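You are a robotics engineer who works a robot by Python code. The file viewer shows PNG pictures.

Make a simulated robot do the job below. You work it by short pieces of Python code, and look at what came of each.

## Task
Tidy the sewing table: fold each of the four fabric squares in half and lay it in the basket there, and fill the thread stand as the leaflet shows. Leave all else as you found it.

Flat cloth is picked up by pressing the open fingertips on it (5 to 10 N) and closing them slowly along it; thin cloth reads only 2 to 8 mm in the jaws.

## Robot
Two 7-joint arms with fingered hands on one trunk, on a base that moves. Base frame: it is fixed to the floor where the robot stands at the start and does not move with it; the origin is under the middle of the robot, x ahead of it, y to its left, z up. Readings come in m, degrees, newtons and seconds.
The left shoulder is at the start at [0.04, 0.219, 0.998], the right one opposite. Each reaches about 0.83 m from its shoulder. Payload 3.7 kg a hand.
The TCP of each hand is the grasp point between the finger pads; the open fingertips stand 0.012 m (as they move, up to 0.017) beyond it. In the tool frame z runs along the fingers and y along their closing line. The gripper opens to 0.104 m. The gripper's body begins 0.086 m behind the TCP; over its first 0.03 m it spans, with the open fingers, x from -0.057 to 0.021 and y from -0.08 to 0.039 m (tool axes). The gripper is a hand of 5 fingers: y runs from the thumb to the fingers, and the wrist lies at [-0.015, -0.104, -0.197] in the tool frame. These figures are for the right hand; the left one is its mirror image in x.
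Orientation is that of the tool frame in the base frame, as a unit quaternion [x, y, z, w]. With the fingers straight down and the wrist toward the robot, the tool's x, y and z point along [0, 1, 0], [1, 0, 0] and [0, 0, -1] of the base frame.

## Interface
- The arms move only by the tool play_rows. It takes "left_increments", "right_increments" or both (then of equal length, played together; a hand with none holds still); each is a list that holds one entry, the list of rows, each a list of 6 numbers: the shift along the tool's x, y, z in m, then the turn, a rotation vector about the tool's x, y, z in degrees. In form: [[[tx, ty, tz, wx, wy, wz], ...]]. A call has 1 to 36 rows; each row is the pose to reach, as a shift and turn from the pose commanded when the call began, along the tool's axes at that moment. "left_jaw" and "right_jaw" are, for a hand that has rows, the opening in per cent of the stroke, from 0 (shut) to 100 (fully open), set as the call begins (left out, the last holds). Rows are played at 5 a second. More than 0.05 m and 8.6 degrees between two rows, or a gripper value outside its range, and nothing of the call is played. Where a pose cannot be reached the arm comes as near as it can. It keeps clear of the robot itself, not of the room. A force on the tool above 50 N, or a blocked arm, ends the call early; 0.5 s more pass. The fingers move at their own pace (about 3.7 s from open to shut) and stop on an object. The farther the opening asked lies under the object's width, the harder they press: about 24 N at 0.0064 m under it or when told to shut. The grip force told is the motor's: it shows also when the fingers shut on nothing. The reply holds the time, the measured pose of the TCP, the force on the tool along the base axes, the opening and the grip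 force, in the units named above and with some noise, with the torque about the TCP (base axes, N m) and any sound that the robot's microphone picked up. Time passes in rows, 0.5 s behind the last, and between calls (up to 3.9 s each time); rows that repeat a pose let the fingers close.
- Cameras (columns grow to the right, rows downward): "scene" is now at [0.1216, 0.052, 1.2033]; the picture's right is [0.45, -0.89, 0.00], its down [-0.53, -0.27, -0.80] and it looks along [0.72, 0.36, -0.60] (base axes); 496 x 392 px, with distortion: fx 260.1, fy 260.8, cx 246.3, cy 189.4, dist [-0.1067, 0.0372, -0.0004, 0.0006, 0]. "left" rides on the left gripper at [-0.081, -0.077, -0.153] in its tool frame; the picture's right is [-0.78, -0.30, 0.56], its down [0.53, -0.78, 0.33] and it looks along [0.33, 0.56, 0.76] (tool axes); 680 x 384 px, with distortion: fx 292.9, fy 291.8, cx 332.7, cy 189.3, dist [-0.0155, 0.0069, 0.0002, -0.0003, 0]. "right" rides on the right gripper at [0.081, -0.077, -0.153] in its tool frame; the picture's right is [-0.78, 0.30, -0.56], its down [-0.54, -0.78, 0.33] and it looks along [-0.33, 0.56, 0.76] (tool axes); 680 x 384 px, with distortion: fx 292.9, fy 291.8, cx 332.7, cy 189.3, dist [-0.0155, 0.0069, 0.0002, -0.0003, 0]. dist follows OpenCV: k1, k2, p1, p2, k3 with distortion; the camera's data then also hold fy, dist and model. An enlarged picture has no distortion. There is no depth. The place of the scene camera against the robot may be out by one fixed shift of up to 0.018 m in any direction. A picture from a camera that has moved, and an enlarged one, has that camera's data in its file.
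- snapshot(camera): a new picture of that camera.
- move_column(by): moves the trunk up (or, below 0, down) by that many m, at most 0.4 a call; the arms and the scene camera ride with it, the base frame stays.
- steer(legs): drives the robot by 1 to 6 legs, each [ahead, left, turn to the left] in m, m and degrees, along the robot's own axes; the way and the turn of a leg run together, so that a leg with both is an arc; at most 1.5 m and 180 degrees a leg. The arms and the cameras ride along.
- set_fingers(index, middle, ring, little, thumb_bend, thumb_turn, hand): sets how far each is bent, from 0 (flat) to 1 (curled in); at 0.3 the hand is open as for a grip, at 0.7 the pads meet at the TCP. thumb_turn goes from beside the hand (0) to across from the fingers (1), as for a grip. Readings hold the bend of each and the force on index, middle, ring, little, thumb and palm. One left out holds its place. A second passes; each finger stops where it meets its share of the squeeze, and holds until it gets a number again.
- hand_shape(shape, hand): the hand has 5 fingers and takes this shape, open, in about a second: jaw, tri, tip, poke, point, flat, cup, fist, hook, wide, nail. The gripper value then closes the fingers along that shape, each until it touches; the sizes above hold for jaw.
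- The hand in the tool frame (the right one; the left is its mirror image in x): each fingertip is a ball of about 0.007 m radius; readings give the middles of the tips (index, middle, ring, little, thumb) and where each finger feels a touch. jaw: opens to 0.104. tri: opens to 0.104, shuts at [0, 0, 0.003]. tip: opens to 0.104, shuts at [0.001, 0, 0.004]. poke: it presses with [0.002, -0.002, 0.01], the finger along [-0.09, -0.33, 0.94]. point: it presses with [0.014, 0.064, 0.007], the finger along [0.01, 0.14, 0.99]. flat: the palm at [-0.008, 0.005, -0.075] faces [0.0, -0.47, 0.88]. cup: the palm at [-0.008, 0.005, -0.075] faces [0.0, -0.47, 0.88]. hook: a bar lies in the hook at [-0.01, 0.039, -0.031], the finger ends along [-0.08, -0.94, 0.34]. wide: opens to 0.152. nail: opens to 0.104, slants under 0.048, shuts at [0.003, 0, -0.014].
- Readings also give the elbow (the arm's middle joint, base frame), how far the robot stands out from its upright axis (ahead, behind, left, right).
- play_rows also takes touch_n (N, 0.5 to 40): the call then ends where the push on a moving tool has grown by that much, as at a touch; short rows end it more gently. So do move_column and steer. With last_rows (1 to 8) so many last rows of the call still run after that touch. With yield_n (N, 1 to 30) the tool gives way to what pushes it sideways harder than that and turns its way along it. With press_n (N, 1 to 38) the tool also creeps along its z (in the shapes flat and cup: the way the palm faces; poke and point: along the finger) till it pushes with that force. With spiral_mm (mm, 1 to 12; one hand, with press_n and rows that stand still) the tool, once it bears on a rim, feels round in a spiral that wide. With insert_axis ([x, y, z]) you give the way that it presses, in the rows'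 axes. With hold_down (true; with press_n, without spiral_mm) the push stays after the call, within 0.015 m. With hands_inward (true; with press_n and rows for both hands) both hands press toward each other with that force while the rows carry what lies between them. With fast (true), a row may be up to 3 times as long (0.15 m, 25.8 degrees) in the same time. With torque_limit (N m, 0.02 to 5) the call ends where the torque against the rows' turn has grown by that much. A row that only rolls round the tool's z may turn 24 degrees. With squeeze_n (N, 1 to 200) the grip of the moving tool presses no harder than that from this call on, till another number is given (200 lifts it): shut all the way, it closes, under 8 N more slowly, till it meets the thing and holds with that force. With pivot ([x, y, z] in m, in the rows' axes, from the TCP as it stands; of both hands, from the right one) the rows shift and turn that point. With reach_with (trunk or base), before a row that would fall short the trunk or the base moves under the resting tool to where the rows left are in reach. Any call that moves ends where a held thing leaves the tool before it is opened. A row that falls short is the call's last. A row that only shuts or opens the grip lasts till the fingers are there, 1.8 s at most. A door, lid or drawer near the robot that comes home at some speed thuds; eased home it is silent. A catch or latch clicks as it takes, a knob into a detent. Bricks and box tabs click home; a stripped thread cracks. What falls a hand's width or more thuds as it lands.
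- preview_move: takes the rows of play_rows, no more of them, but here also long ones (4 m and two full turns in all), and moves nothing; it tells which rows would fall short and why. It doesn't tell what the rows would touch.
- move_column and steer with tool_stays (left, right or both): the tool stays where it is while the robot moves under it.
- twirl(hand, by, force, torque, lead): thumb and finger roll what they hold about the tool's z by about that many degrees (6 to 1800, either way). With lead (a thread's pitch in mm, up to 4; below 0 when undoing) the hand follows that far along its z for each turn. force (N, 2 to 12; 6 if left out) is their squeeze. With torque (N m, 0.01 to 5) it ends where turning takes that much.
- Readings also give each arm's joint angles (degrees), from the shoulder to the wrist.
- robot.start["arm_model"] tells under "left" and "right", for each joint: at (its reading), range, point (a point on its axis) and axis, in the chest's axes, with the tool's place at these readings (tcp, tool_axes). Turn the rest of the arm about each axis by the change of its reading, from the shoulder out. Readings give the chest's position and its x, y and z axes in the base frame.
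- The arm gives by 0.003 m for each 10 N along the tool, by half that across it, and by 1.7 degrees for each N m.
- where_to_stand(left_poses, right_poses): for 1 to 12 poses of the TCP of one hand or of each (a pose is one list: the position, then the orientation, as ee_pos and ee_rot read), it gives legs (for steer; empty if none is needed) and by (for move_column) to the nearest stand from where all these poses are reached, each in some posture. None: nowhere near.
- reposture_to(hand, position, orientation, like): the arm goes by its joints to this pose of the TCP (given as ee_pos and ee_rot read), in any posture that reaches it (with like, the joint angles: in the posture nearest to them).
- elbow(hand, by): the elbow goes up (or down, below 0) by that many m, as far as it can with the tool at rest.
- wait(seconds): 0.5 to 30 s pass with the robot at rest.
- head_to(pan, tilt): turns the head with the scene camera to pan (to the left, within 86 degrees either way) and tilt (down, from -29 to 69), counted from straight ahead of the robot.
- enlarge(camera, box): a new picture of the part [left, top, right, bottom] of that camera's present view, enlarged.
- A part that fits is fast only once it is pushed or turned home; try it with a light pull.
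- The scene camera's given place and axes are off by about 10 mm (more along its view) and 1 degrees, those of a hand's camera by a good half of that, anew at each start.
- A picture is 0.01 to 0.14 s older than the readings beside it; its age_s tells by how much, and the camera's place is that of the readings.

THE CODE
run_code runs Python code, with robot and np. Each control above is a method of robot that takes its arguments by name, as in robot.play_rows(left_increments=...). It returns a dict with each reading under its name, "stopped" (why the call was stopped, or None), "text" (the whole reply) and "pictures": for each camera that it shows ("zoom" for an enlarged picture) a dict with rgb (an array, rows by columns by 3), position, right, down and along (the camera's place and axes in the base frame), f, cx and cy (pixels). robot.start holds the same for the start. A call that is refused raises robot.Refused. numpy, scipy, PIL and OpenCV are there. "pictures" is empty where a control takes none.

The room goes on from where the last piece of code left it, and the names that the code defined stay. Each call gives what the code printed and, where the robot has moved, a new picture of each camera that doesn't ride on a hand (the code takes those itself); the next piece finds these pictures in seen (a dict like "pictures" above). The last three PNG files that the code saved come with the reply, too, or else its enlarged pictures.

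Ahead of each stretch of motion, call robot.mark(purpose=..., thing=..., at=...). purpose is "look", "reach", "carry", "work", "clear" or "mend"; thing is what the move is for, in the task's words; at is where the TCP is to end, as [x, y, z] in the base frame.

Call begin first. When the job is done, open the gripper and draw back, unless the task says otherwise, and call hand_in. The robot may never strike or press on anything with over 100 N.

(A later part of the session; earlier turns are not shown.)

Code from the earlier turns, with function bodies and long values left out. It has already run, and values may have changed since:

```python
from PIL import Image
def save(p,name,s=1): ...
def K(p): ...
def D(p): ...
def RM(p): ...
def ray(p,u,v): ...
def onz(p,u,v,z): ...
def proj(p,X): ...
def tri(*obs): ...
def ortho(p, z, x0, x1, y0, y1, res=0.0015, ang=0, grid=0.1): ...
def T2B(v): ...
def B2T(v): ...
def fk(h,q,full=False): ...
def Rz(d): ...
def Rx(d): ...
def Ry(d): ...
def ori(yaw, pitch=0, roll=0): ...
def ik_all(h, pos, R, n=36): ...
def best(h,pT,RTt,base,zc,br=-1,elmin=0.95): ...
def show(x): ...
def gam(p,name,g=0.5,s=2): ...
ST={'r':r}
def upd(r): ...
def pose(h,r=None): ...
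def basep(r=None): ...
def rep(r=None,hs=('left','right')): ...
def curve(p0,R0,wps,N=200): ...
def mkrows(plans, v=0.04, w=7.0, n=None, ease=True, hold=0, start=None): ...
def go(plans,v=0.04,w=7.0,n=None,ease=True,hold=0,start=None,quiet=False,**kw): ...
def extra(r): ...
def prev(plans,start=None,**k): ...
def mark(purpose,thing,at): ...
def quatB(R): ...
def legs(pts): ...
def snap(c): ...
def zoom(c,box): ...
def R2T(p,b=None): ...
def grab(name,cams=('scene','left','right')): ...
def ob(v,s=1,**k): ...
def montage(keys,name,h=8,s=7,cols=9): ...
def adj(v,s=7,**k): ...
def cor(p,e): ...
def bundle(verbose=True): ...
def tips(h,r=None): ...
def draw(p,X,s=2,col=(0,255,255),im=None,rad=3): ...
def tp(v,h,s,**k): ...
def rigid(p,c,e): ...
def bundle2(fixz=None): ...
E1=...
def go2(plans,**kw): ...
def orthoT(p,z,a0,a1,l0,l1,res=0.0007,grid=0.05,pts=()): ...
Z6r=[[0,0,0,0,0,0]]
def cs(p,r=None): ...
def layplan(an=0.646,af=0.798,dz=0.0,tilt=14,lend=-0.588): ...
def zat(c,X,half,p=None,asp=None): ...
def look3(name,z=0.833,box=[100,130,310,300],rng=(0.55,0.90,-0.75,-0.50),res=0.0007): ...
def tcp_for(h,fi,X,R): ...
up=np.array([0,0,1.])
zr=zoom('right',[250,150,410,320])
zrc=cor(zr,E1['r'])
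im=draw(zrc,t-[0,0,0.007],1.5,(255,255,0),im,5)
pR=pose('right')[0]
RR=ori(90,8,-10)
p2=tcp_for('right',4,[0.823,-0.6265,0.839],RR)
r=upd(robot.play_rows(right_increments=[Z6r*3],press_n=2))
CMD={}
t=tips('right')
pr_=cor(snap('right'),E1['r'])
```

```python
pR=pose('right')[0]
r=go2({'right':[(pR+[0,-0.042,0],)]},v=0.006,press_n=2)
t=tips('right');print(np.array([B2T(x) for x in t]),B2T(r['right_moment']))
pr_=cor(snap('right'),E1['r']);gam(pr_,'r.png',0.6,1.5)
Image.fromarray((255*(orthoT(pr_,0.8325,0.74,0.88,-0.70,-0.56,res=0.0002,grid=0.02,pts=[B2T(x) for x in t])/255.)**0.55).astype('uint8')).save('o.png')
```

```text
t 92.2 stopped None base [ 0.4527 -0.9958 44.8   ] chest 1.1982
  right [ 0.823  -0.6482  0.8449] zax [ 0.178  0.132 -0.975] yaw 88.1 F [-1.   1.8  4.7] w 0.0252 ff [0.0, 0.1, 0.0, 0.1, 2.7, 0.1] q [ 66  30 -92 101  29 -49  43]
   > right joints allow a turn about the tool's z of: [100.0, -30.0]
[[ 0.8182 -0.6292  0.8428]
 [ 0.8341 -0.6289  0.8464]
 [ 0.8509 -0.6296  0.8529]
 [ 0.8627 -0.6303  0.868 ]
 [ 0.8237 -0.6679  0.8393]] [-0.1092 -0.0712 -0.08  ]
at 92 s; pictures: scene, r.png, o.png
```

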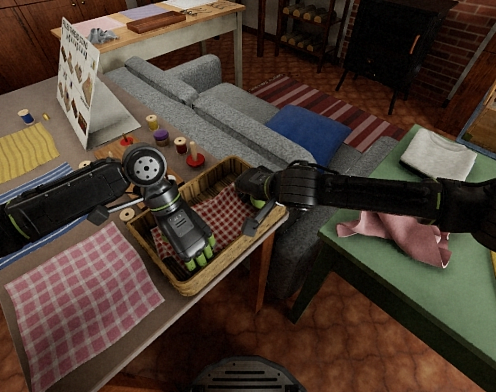

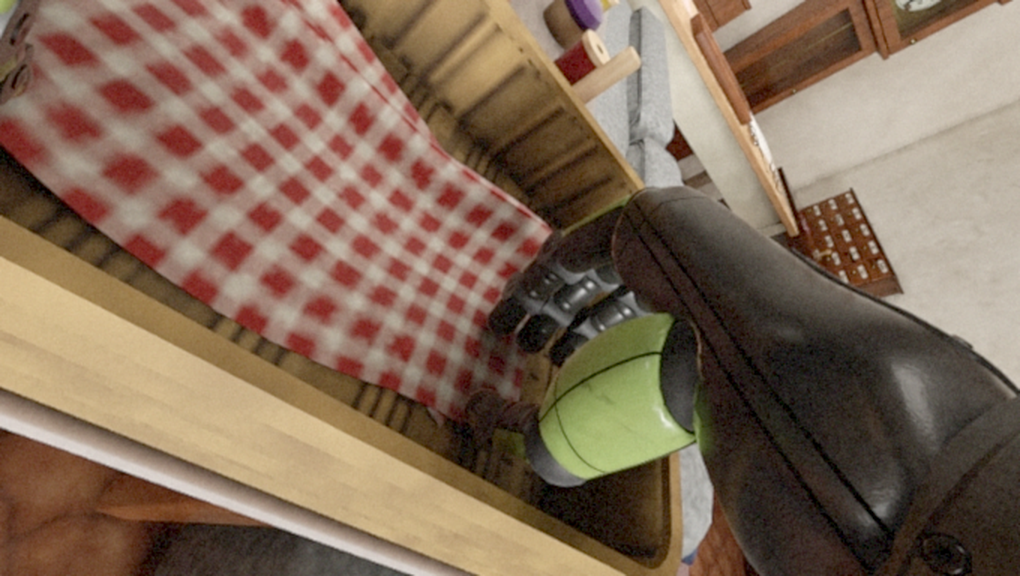

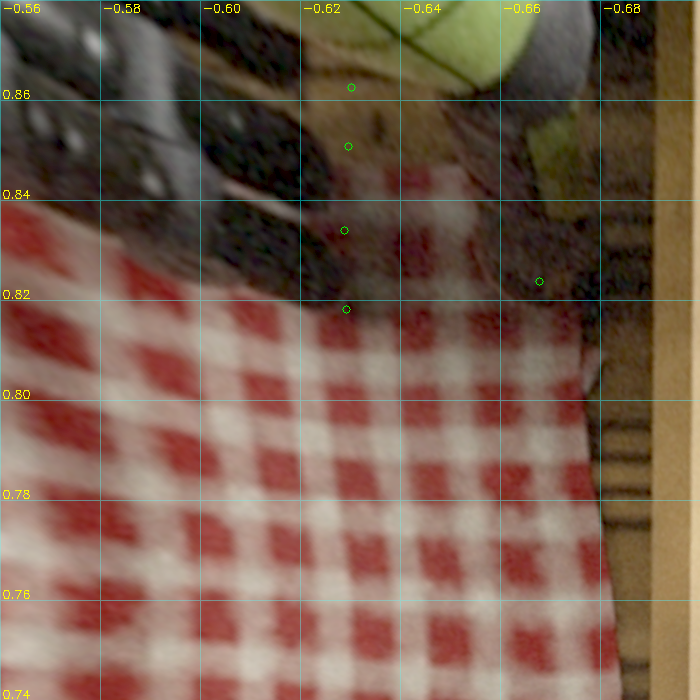

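```python
pR=pose('right')[0];pL=pose('left')[0];RL=ori(-90)
tl=B2T(tips('left')[0]);p2=tcp_for('left',0,tl,RL);print(p2)
r=go2({'left':[((pL+p2)/2,ori(-90,-4.5)),(p2+[0,0,0.0005],RL)],'right':[(pR+[0,0,0.035],),([0.83,-0.66,0.96],ori(90))]},v=0.025,w=4)
r=upd(robot.play_rows(left_increments=[Z6r*4],press_n=6));rep(r,('left',));print(B2T(r['left_moment']))
r=upd(robot.play_rows(left_increments=[Z6r*7],press_n=6,left_jaw=0));rep(r,('left',));CMD['left']=None
print(r['left_fingertips'])
pL=pose('left')[0]
r=go2({'left':[(pL+[0.003,0.004,0.045],RL)]},v=0.01)
g=look3('a14');gam(g['left'],'l.png',0.6,1.5)
```

```text
[ 0.6276 -0.6501  0.8424]
t 94.1 stopped None base [ 0.4527 -0.9958 44.8   ] chest 1.198
  left [ 0.6279 -0.65    0.843 ] zax [ 0.004  0.003 -1.   ] yaw -90.0 F [-0.2  0.1 -0.1] w 0.0264 ff [0.0, 0.0, 0.1, 0.1, 0.1, 0.0] q [ 51  38 -64  95  97 -88 -84]
  right [ 0.8303 -0.661   0.958 ] zax [-0.004 -0.    -1.   ] yaw 90.4 F [-0.5  0.1 -0.5] w 0.0256 ff [0.0, 0.1, 0.0, 0.0, 0.0, 0.0] q [ 82  34 -88 102  67 -56  28]
   > left joints allow a turn about the tool's z of: [120.0, -160.0]
   > right joints allow a turn about the tool's z of: [170.0, -130.0]
t 95.4 stopped None base [ 0.4527 -0.9959 44.8   ] chest 1.1983
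  left [ 0.6286 -0.6505  0.8406] zax [ 0.003  0.001 -1.   ] yaw -90.0 F [-0.1 -1.1  3.1] w 0.024 ff [0.0, 0.0, 0.1, 0.0, 0.0, 0.0] q [ 51  38 -64  95  97 -88 -85]
[-0.072  -0.0048  0.01  ]
t 98.6 stopped None base [ 0.4527 -0.9959 44.8   ] chest 1.1983
  left [ 0.6289 -0.6503  0.8439] zax [ 0.006  0.004 -1.   ] yaw -89.9 F [-0.3  0.2  6.7] w 0.0 ff [0.0, 0.0, 0.0, 0.0, 0.0, 0.0] q [ 51  38 -64  96  97 -88 -84]
[[-0.0063, 0.0037, 0.0052], [0.0088, 0.0025, 0.0049], [0.0276, -0.0013, 0.0005], [0.0419, 0.0018, -0.0119], [-0.0001, -0.0028, 0.0027]]
t 100.6 stopped None base [ 0.4527 -0.9958 44.8   ] chest 1.1983
  left [ 0.6316 -0.6461  0.8858] zax [-0.001 -0.002 -1.   ] yaw -89.9 F [ 0.2  0.2 -0.4] w 0.0 ff [0.0, 0.0, 0.0, 0.1, 0.1, 0.1] q [ 55  38 -62  97 100 -92 -81]
   > left joints allow a turn about the tool's z of: [120.0, -150.0]
at 101 s; pictures: scene, s.png, o.png, l.png
```

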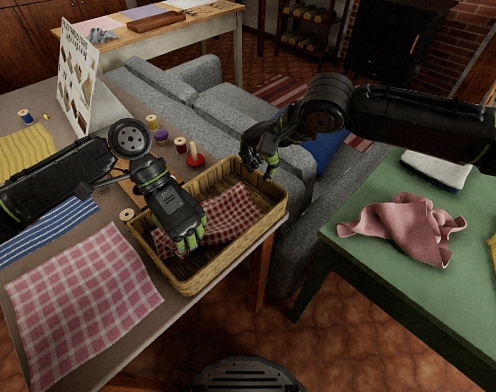

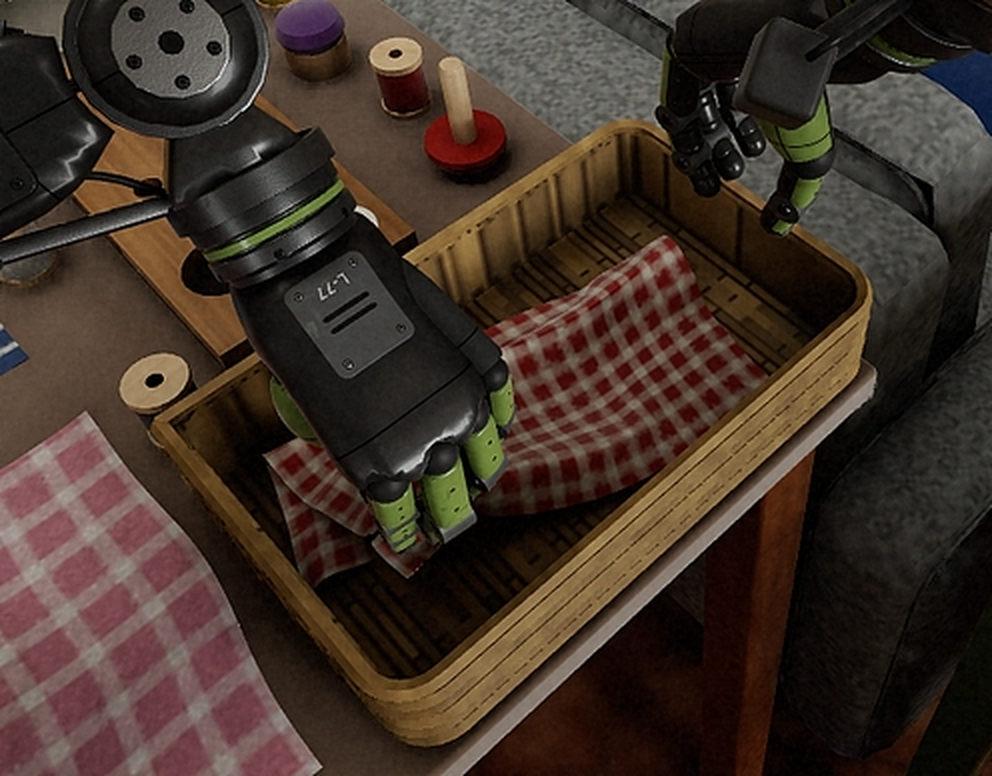

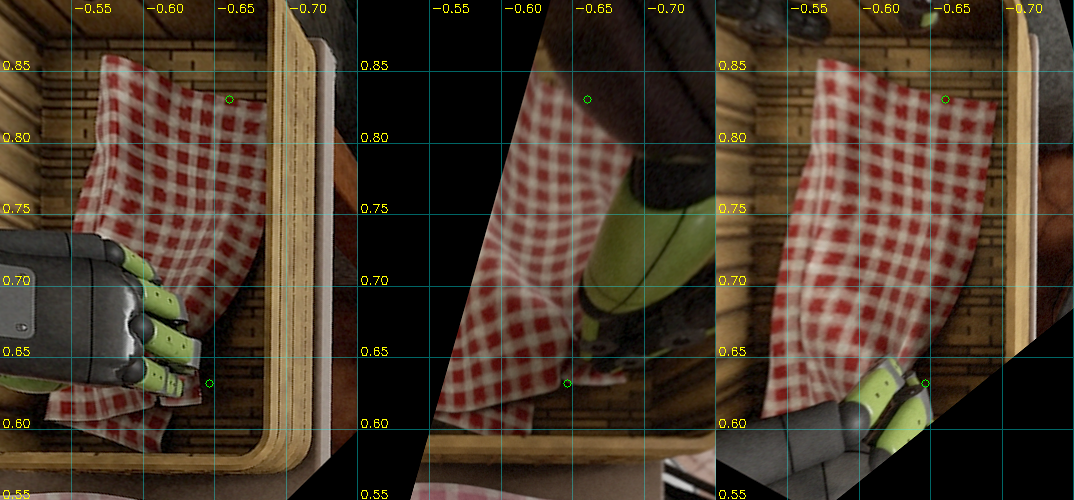

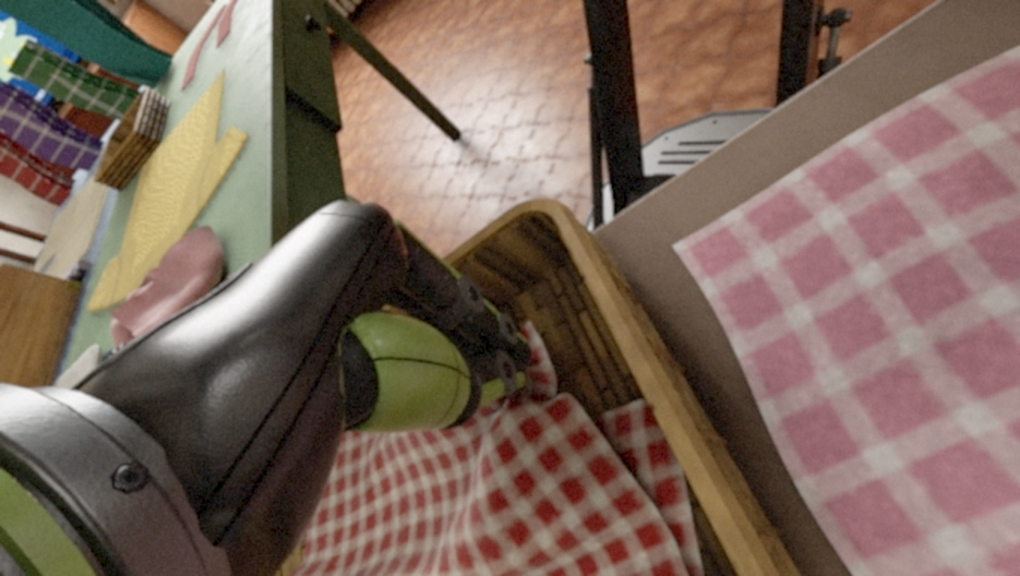

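```python
r=go2({'left':[([0.63,-0.60,0.892],),([0.625,-0.572,0.878],),([0.619,-0.585,0.858],),([0.617,-0.594,0.849],)]},v=0.012)
g=look3('a15');zl=zoom('left',[280,150,500,330]);gam(zl,'l.png',0.6,1.5)
```

```text
t 103.4 stopped None base [ 0.4527 -0.9958 44.8   ] chest 1.1983
  left [ 0.6162 -0.5935  0.8462] zax [-0.002 -0.004 -1.   ] yaw -89.9 F [ 0.3 -0.2  1.2] w 0.0 ff [0.1, 0.1, 0.1, 0.0, 0.0, 0.0] q [ 52  40 -61  87  99 -94 -93]
   > left joints allow a turn about the tool's z of: [110.0, -170.0]
at 104 s; pictures: scene, s.png, o.png, l.png
```

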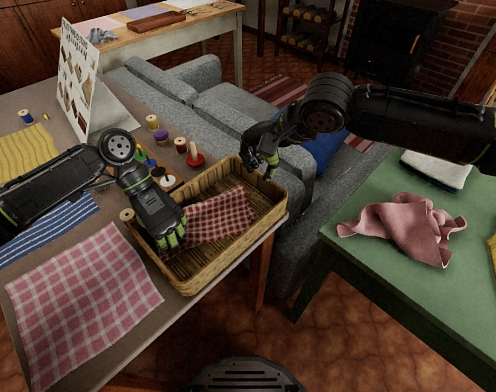

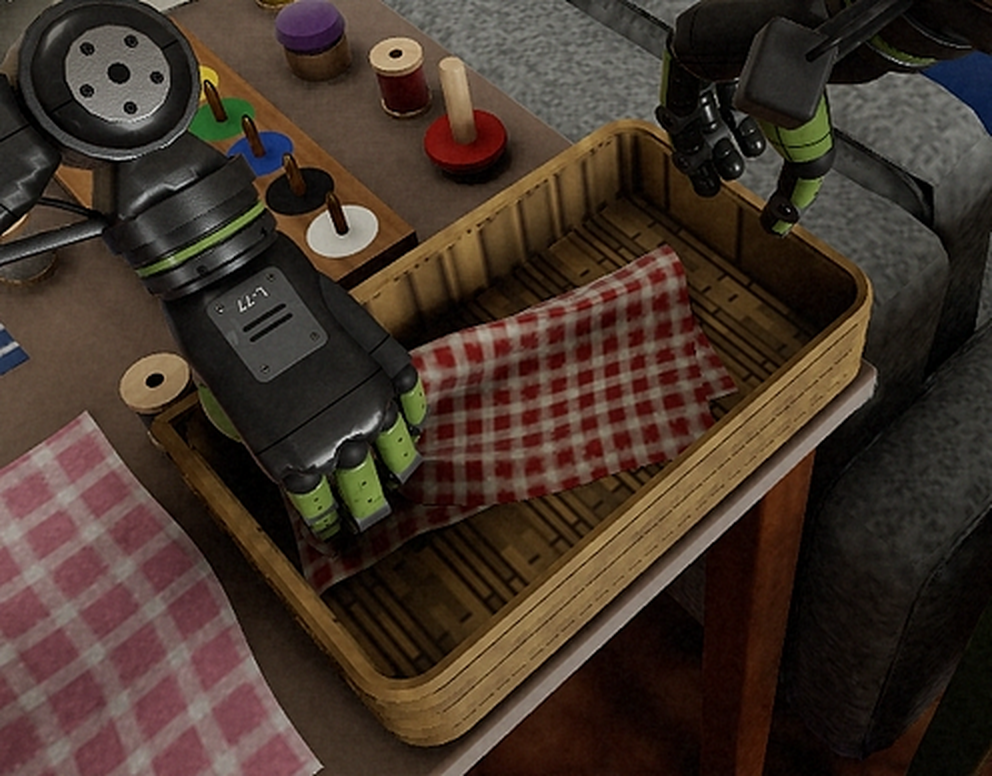

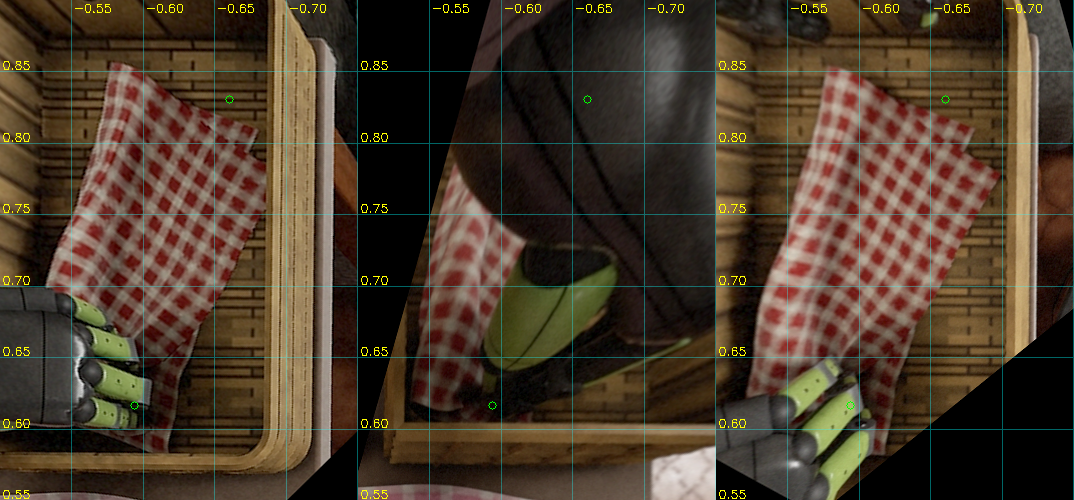

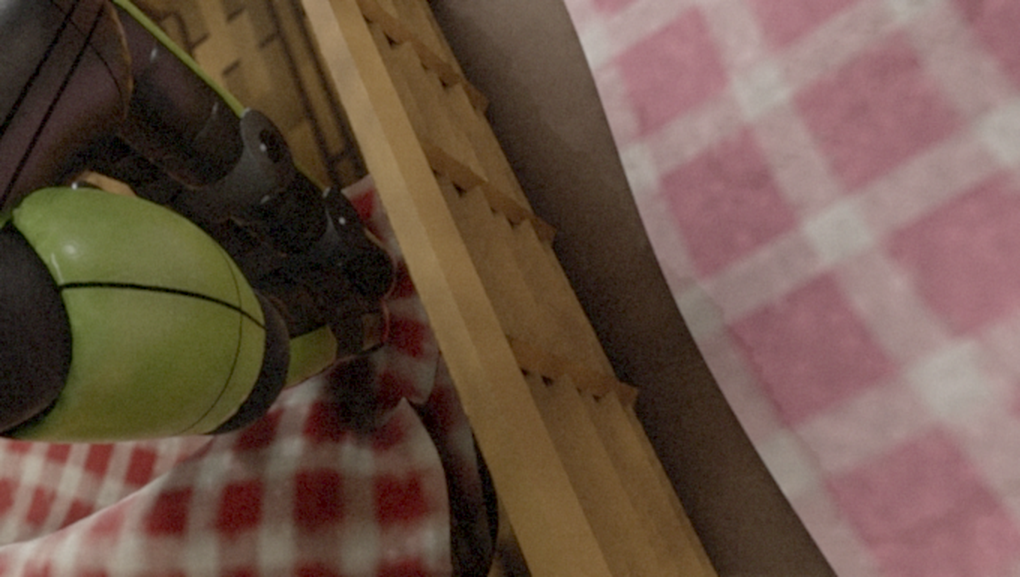

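```python
r=go2({'left':[([0.616,-0.575,0.89],),([0.615,-0.538,0.945],),([0.66,-0.545,0.93],),([0.70,-0.57,0.885],)]},v=0.018)
g=look3('a16')
```

```text
t 107.0 stopped None base [ 0.4527 -0.9958 44.8   ] chest 1.1994
  left [ 0.6996 -0.5706  0.8815] zax [-0.004 -0.003 -1.   ] yaw -90.0 F [ 0.  -0.2 -0.2] w 0.0 ff [0.0, 0.1, 0.0, 0.0, 0.0, 0.0] q [  62   25  -61   66   98 -100  -97]
   > left joints allow a turn about the tool's z of: [90.0, -240.0]
at 107 s; pictures: scene, s.png, o.png
```

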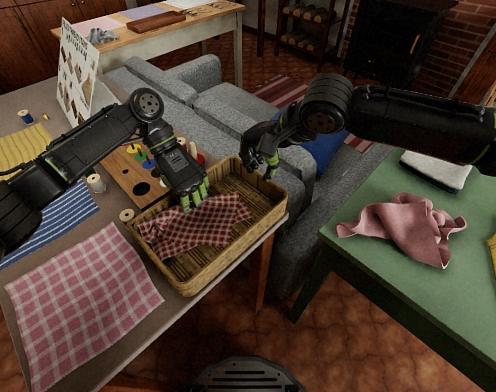

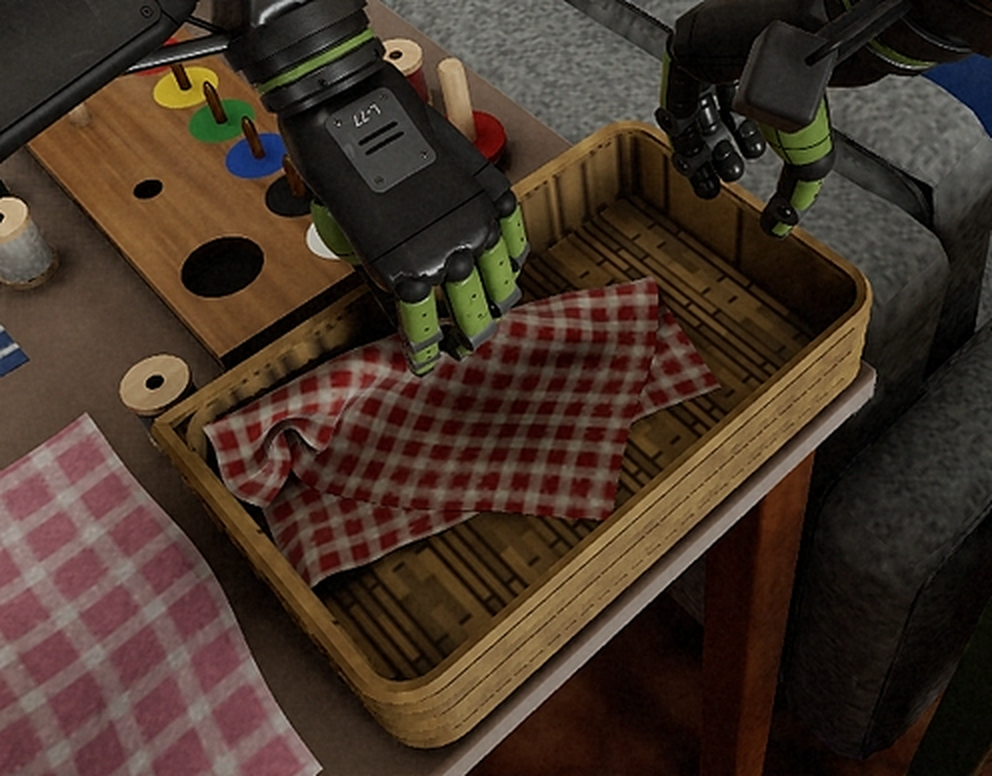

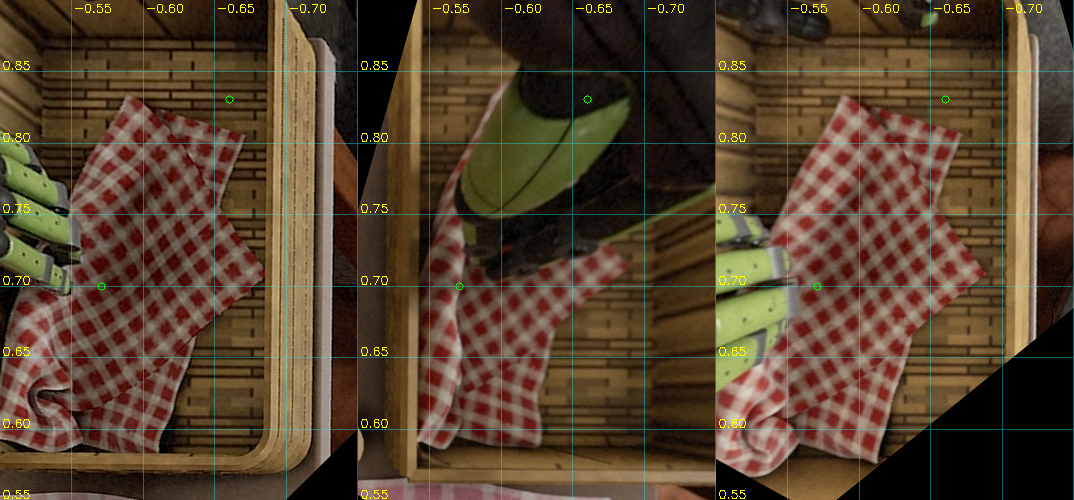

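```python
print(ST['r']['left_fingertips'])
RL=ori(-90,0,4);RR=ori(55)
print(RL[:,2])
pl={'left':[([0.66,-0.585,0.90],ori(-90,0,2)),([0.613,-0.597,0.885],RL)],'right':[([0.815,-0.65,0.92],ori(72)),([0.803,-0.645,0.885],RR)]}
prev(pl)
r=go2(pl,v=0.02,w=5,left_jaw=37,right_jaw=35,hold=3)
g=grab('a17');Zg=zoom('scene',[100,130,310,300]);save(Zg,'s.png',2)
def ov(h,z,rng,res=0.0003,p=None):
    p=p or cor(snap(h),E1[h[0]]);return (255*(orthoT(p,z,*rng,res=res,grid=0.02,pts=[B2T(x) for x in tips(h)])/255.)**0.6).astype('uint8')
Image.fromarray(np.hstack([ov('left',0.833,(0.56,0.70,-0.67,-0.52)),ov('right',0.833,(0.73,0.87,-0.71,-0.56))])).save('o.png')
```

```text
[[-0.0068, 0.0056, 0.0052], [0.0105, 0.003, 0.0038], [0.0278, 0.0025, -0.0002], [0.0415, 0.0062, -0.0124], [0.0007, -0.0032, 0.0014]]
[ 0.0698  0.     -0.9976]
every row is in reach
left fingertips at the last pose, as now bent (base frame): [[0.846, 0.115, 0.88], [0.855, 0.13, 0.882], [0.866, 0.144, 0.887], [0.876, 0.152, 0.9], [0.844, 0.126, 0.884]]
right fingertips at the last pose, as now bent (base frame): [[0.989, 0.261, 0.881], [1.005, 0.267, 0.881], [1.021, 0.272, 0.885], [1.035, 0.278, 0.898], [1.006, 0.225, 0.882]]
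t 109.5 stopped None base [ 0.4527 -0.9959 44.8   ] chest 1.1985
  left [ 0.6119 -0.5967  0.8822] zax [ 0.068 -0.002 -0.998] yaw -90.0 F [ 0.1  0.1 -0.4] w 0.0376 ff [0.0, 0.0, 0.0, 0.0, 0.0, 0.0] q [ 53  44 -59  94 102 -93 -91]
  right [ 0.8024 -0.6451  0.8835] zax [-0.004  0.007 -1.   ] yaw 55.4 F [-0.2  0.2 -0.2] w 0.0368 ff [0.1, 0.0, 0.0, 0.1, 0.0, 0.0] q [ 72  22 -91 102  36 -74  76]
   > left joints allow a turn about the tool's z of: [110.0, -170.0]
   > right joints allow a turn about the tool's z of: [140.0, -150.0]
at 110 s; pictures: scene, s.png, o.png
```

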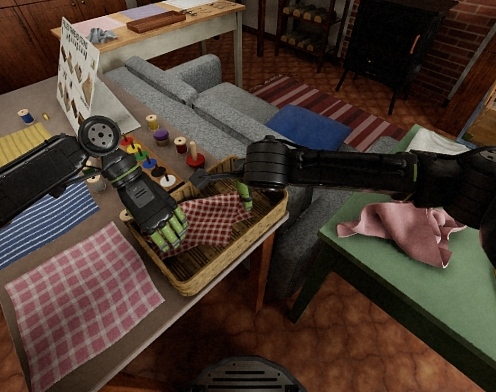

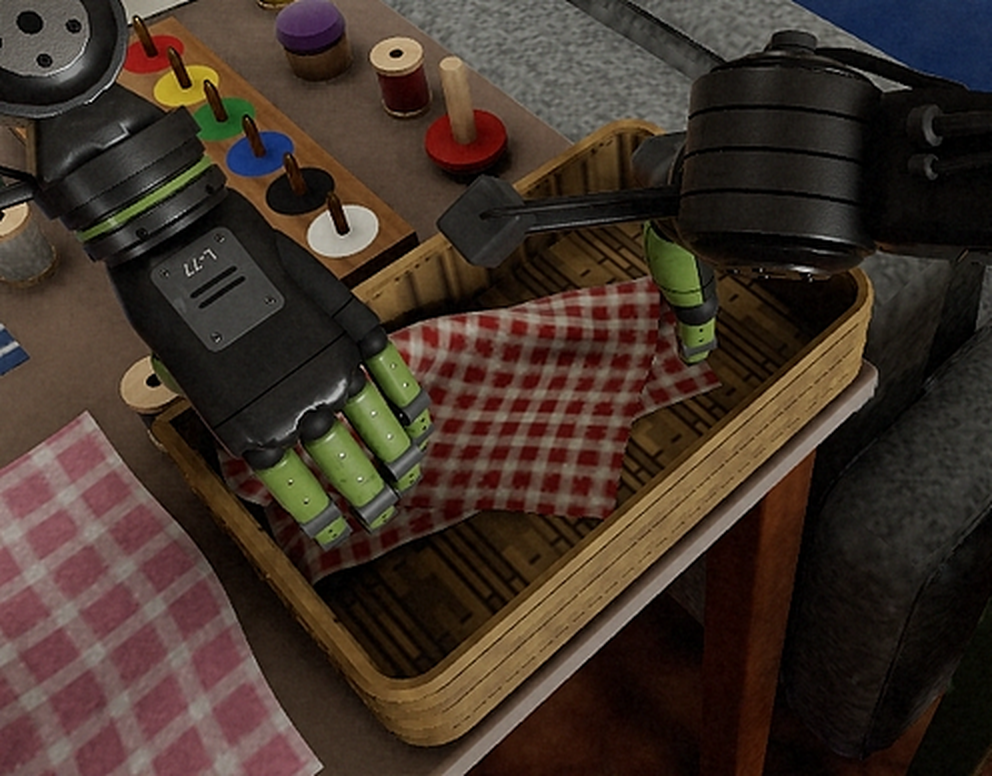

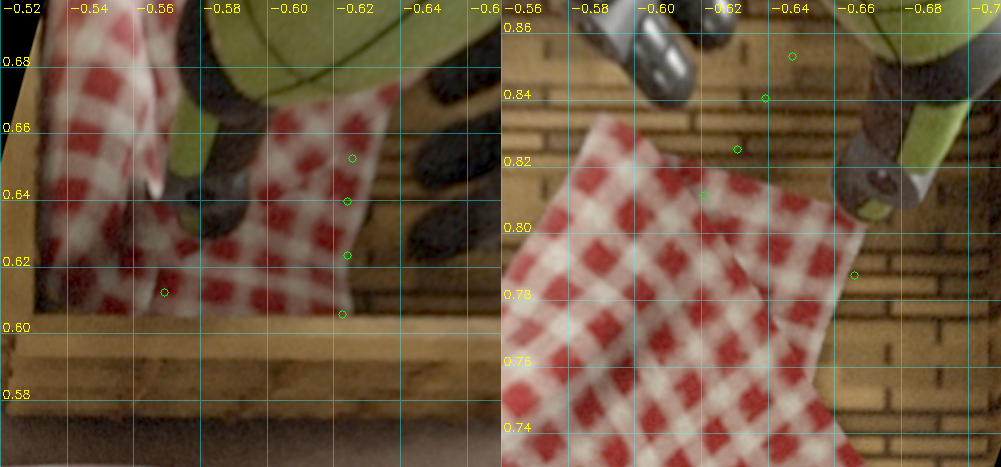

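```python
def pinch(tg,zc,press=7,rows=9):
    # tg: {hand:(a,l)}; zc: expected TCP contact height
    go2({h:[([*tg[h],zc+0.008],)] for h in tg},v=0.015,quiet=True) if pose(list(tg)[0])[0][2]>zc+0.015 else None
    r=go2({h:[([*tg[h],zc-0.008],)] for h in tg},v=0.004,ease=False,touch_n=3,quiet=True)
    inc=lambda n:{h+'_increments':[Z6r*n] for h in tg}
    r=upd(robot.play_rows(**inc(5),press_n=press));rep(r,tuple(tg));print([B2T(r[h+'_moment']) for h in tg])
    r=upd(robot.play_rows(**inc(rows),press_n=press,**{h+'_jaw':0 for h in tg}));rep(r,tuple(tg))
    for h in tg: CMD[h]=None
    gaps(tg)
    return r
def gaps(hs=('left','right')):
    for h in hs:
        t=np.array(ST['r'][h+'_fingertips']);print(h,'gaps',np.linalg.norm(t[:2]-t[4],axis=1),t[[0,1,4]].tolist(),ST['r'][h+'_finger forces'])
r=pinch({'left':(0.613,-0.595),'right':(0.8045,-0.643)},0.8425)
g=grab('a18');save(zoom('scene',[100,130,310,300]),'s.png',2);gam(zoom('left',[260,150,480,330]),'l.png',0.6,1.5);gam(zoom('right',[200,150,420,330]),'r.png',0.6,1.5)
```

```text
t 114.2 stopped None base [ 0.4527 -0.9959 44.8   ] chest 1.1983
  left [ 0.6128 -0.5951  0.8424] zax [ 0.067 -0.004 -0.998] yaw -89.9 F [-0.  -0.6  6.7] w 0.0384 ff [3.1, 0.1, 0.1, 0.0, 3.8, 0.0] q [ 50  42 -60  90  99 -90 -96]
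  right [ 0.8046 -0.642   0.8417] zax [-0.002  0.013 -1.   ] yaw 55.4 F [ 0.3 -1.2  7.9] w 0.036 ff [0.1, 0.1, 0.0, 0.0, 0.0, 0.0] q [ 68  21 -92  97  31 -70  77]
[array([0.0635, 0.0487, 0.05  ]), array([ 0.1646, -0.0502, -0.02  ])]
t 118.2 stopped None base [ 0.4527 -0.9959 44.8   ] chest 1.1984
  left [ 0.613  -0.5946  0.8427] zax [ 0.067  0.    -0.998] yaw -90.0 F [1.2 1.6 7.8] w 0.0 ff [0.1, 0.1, 0.1, 0.1, 5.7, 0.0] q [ 50  42 -60  90  98 -90 -96]
  right [ 0.8042 -0.642   0.8416] zax [-0.004  0.01  -1.   ] yaw 55.4 F [-0.6 -0.5  7.1] w 0.0 ff [0.0, 0.0, 0.0, 0.0, 0.1, 0.0] q [ 68  21 -92  97  32 -70  76]
left gaps [0.0146 0.0169] [[-0.0063, 0.0024, 0.0042], [0.0131, 0.0011, 0.0043], [0.0007, -0.0104, 0.0043]] [0.1, 0.1, 0.1, 0.1, 5.7, 0.0]
right gaps [0.0081 0.0083] [[0.0069, 0.0022, 0.0033], [-0.0088, -0.0014, 0.0041], [-0.0005, -0.0011, 0.0034]] [0.0, 0.0, 0.0, 0.0, 0.1, 0.0]
at 118 s; pictures: scene, s.png, l.png, r.png
```

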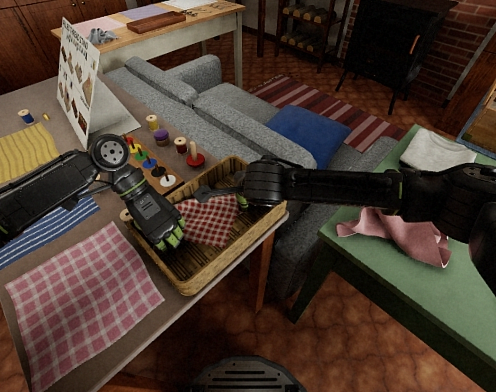

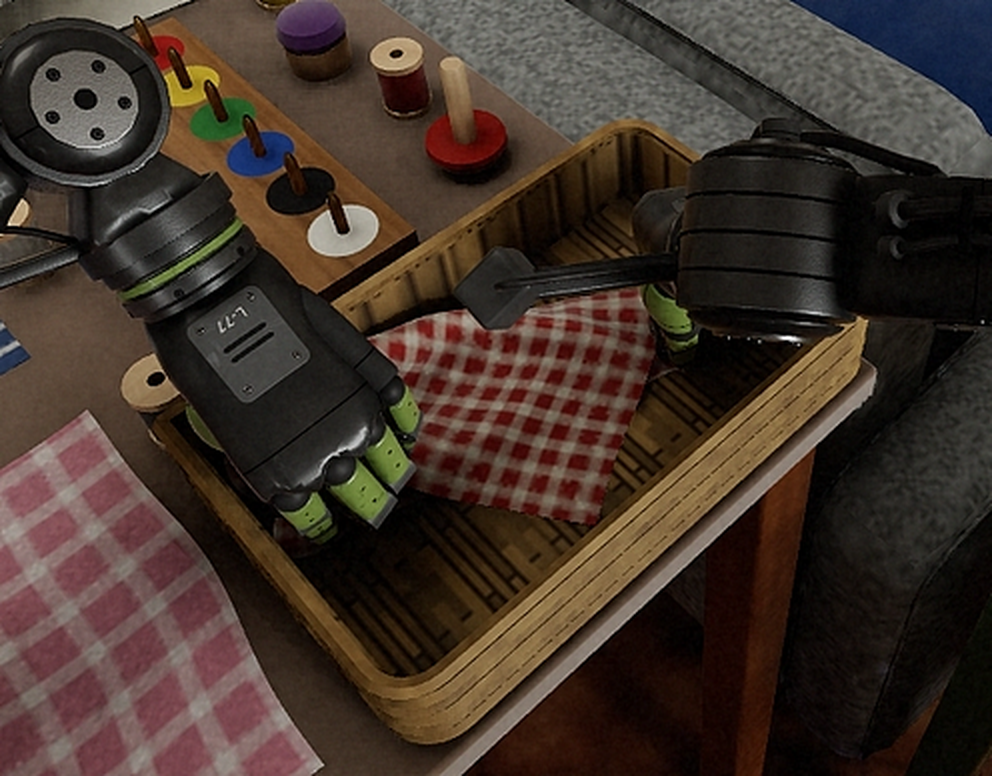

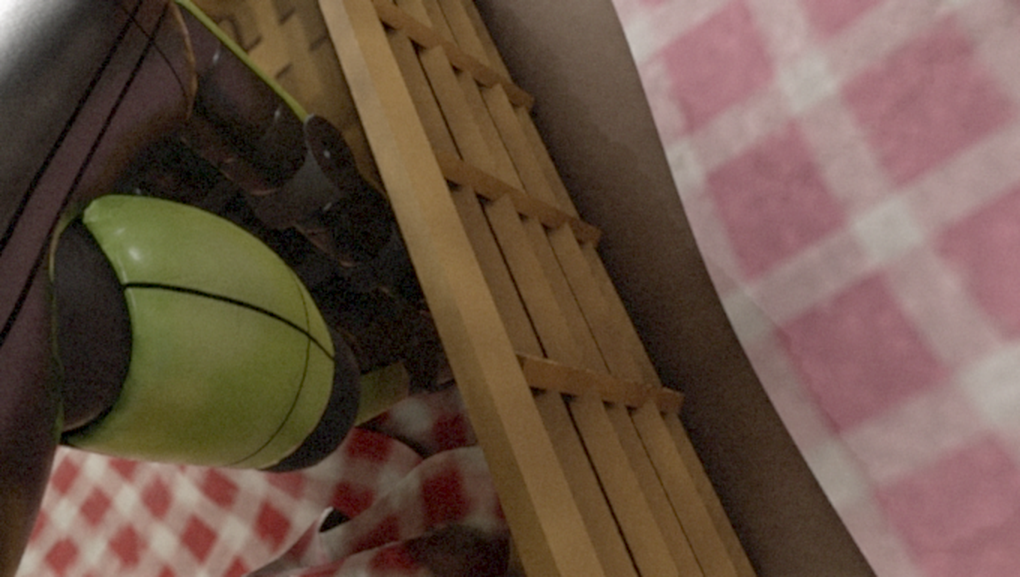

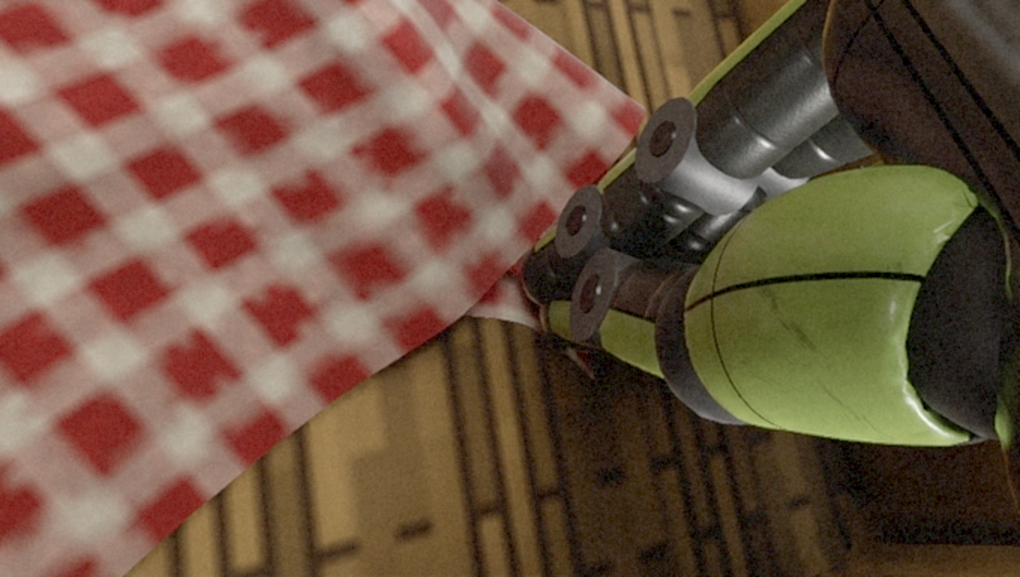

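```python
pL,pR=pose('left')[0],pose('right')[0]
r=go2({'left':[(pL+[0.006,-0.012,0.055],)],'right':[(pR+[0.0,-0.003,0.055],ori(62))]},v=0.012);gaps()
g=grab('a19');save(zoom('scene',[100,130,310,300]),'s.png',2);gam(g['left'],'l.png',0.6,1.5);gam(g['right'],'r.png',0.6,1.5)
```

```text
t 120.0 stopped None base [ 0.4527 -0.9959 44.8   ] chest 1.1983
  left [ 0.6189 -0.6066  0.8945] zax [ 0.063 -0.004 -0.998] yaw -89.9 F [ 0.1 -0.1 -0.5] w 0.0 ff [0.0, 0.0, 0.1, 0.0, 0.0, 0.0] q [ 54  42 -58  96 102 -94 -88]
  right [ 0.8045 -0.6455  0.8927] zax [ 0.002 -0.004 -1.   ] yaw 62.0 F [-0.3  0.3  0.1] w 0.0 ff [0.0, 0.0, 0.0, 0.0, 0.0, 0.0] q [ 73  24 -89 102  39 -72  68]
   > left joints allow a turn about the tool's z of: [110.0, -160.0]
   > right joints allow a turn about the tool's z of: [150.0, -150.0]
left gaps [0.0146 0.0169] [[-0.0063, 0.0024, 0.0042], [0.0131, 0.0011, 0.0043], [0.0007, -0.0104, 0.0043]] [0.0, 0.0, 0.1, 0.0, 0.0, 0.0]
right gaps [0.01   0.0106] [[0.0056, 0.003, 0.0041], [-0.0109, 0.0018, 0.0033], [-0.0018, -0.0036, 0.0026]] [0.0, 0.0, 0.0, 0.0, 0.0, 0.0]
at 121 s; pictures: scene, s.png, l.png, r.png
```

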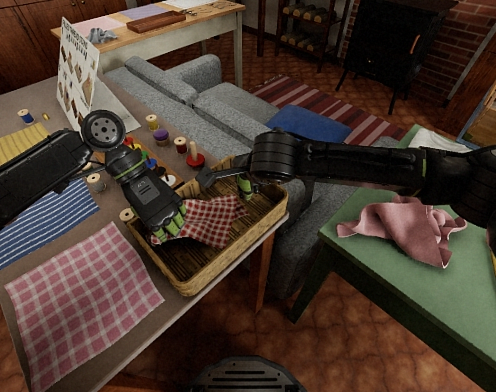

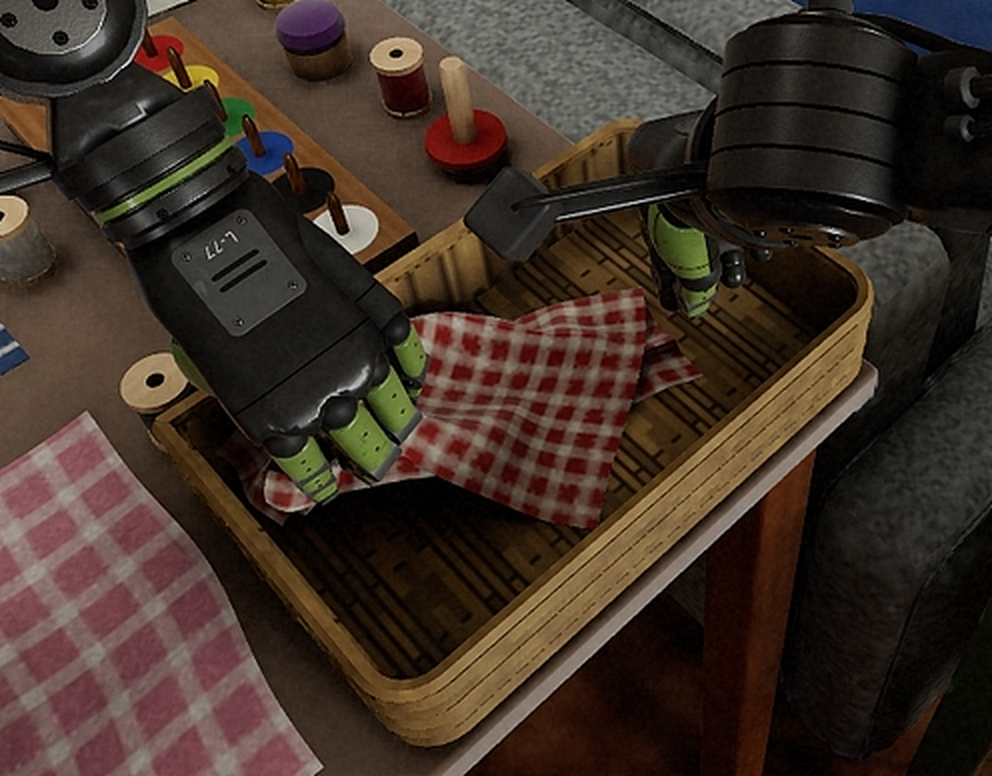

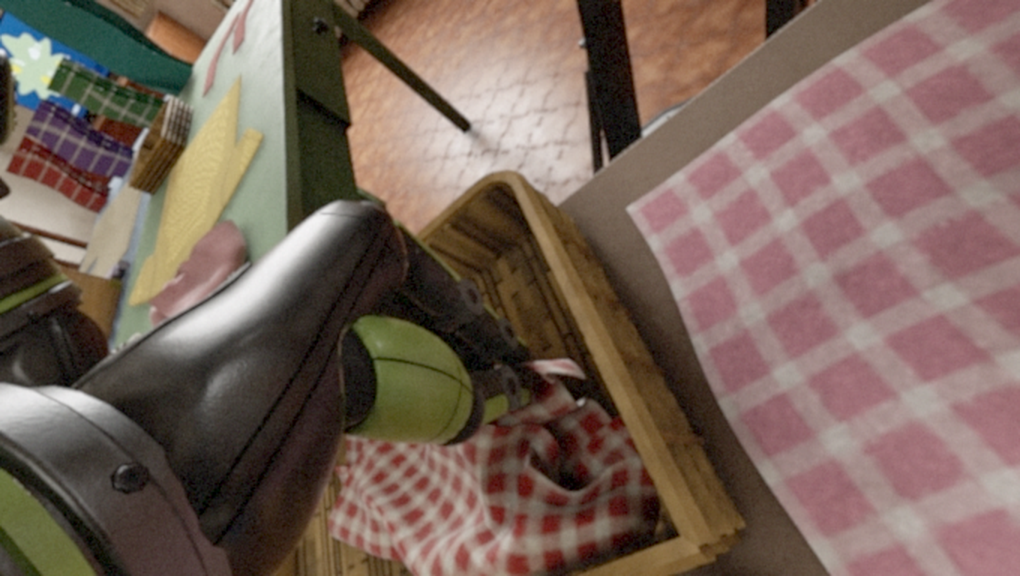

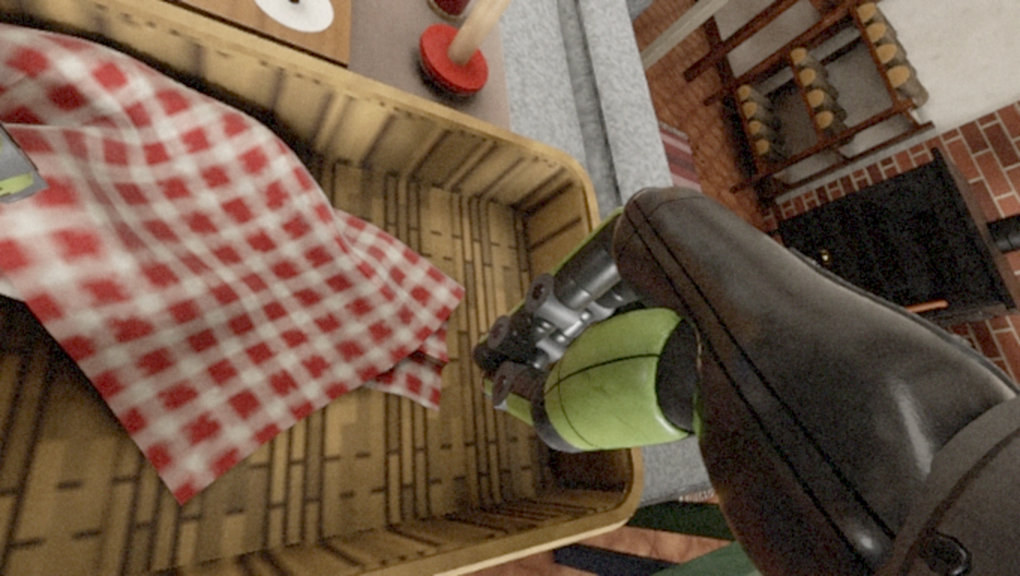

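```python
r=go2({'left':[([0.635,-0.64,0.95],ori(-90)),([0.66,-0.66,1.02],)],'right':[([0.82,-0.655,0.93],ori(75)),([0.85,-0.67,0.97],ori(90))]},v=0.015,right_jaw=50);gaps()
g=look3('a20');gam(g['right'],'r.png',0.7,1.5)
```

```text
t 125.5 stopped None base [ 0.4527 -0.9958 44.8   ] chest 1.199
  left [ 0.6605 -0.6601  1.0165] zax [-0.004 -0.003 -1.   ] yaw -90.3 F [ 0.1  0.3 -0.6] w 0.0 ff [0.0, 0.1, 0.0, 0.0, 0.1, 0.0] q [  68   32  -56   98  110 -102  -67]
  right [ 0.8506 -0.6704  0.9661] zax [-0.001 -0.011 -1.   ] yaw 90.0 F [-0.5  0.1 -0.1] w 0.052 ff [0.0, 0.1, 0.1, 0.0, 0.0, 0.0] q [ 82  36 -86 101  70 -57  24]
   > left joints allow a turn about the tool's z of: [120.0, -250.0]
   > right joints allow a turn about the tool's z of: [170.0, -130.0]
left gaps [0.0146 0.0169] [[-0.0063, 0.0024, 0.0042], [0.0131, 0.0011, 0.0043], [0.0007, -0.0104, 0.0043]] [0.0, 0.1, 0.0, 0.0, 0.1, 0.0]
right gaps [0.0672 0.0689] [[0.0061, 0.0323, 0.0039], [-0.0109, 0.0334, 0.0042], [-0.0001, -0.0346, 0.002]] [0.0, 0.1, 0.1, 0.0, 0.0, 0.0]
at 126 s; pictures: scene, s.png, o.png, r.png
```

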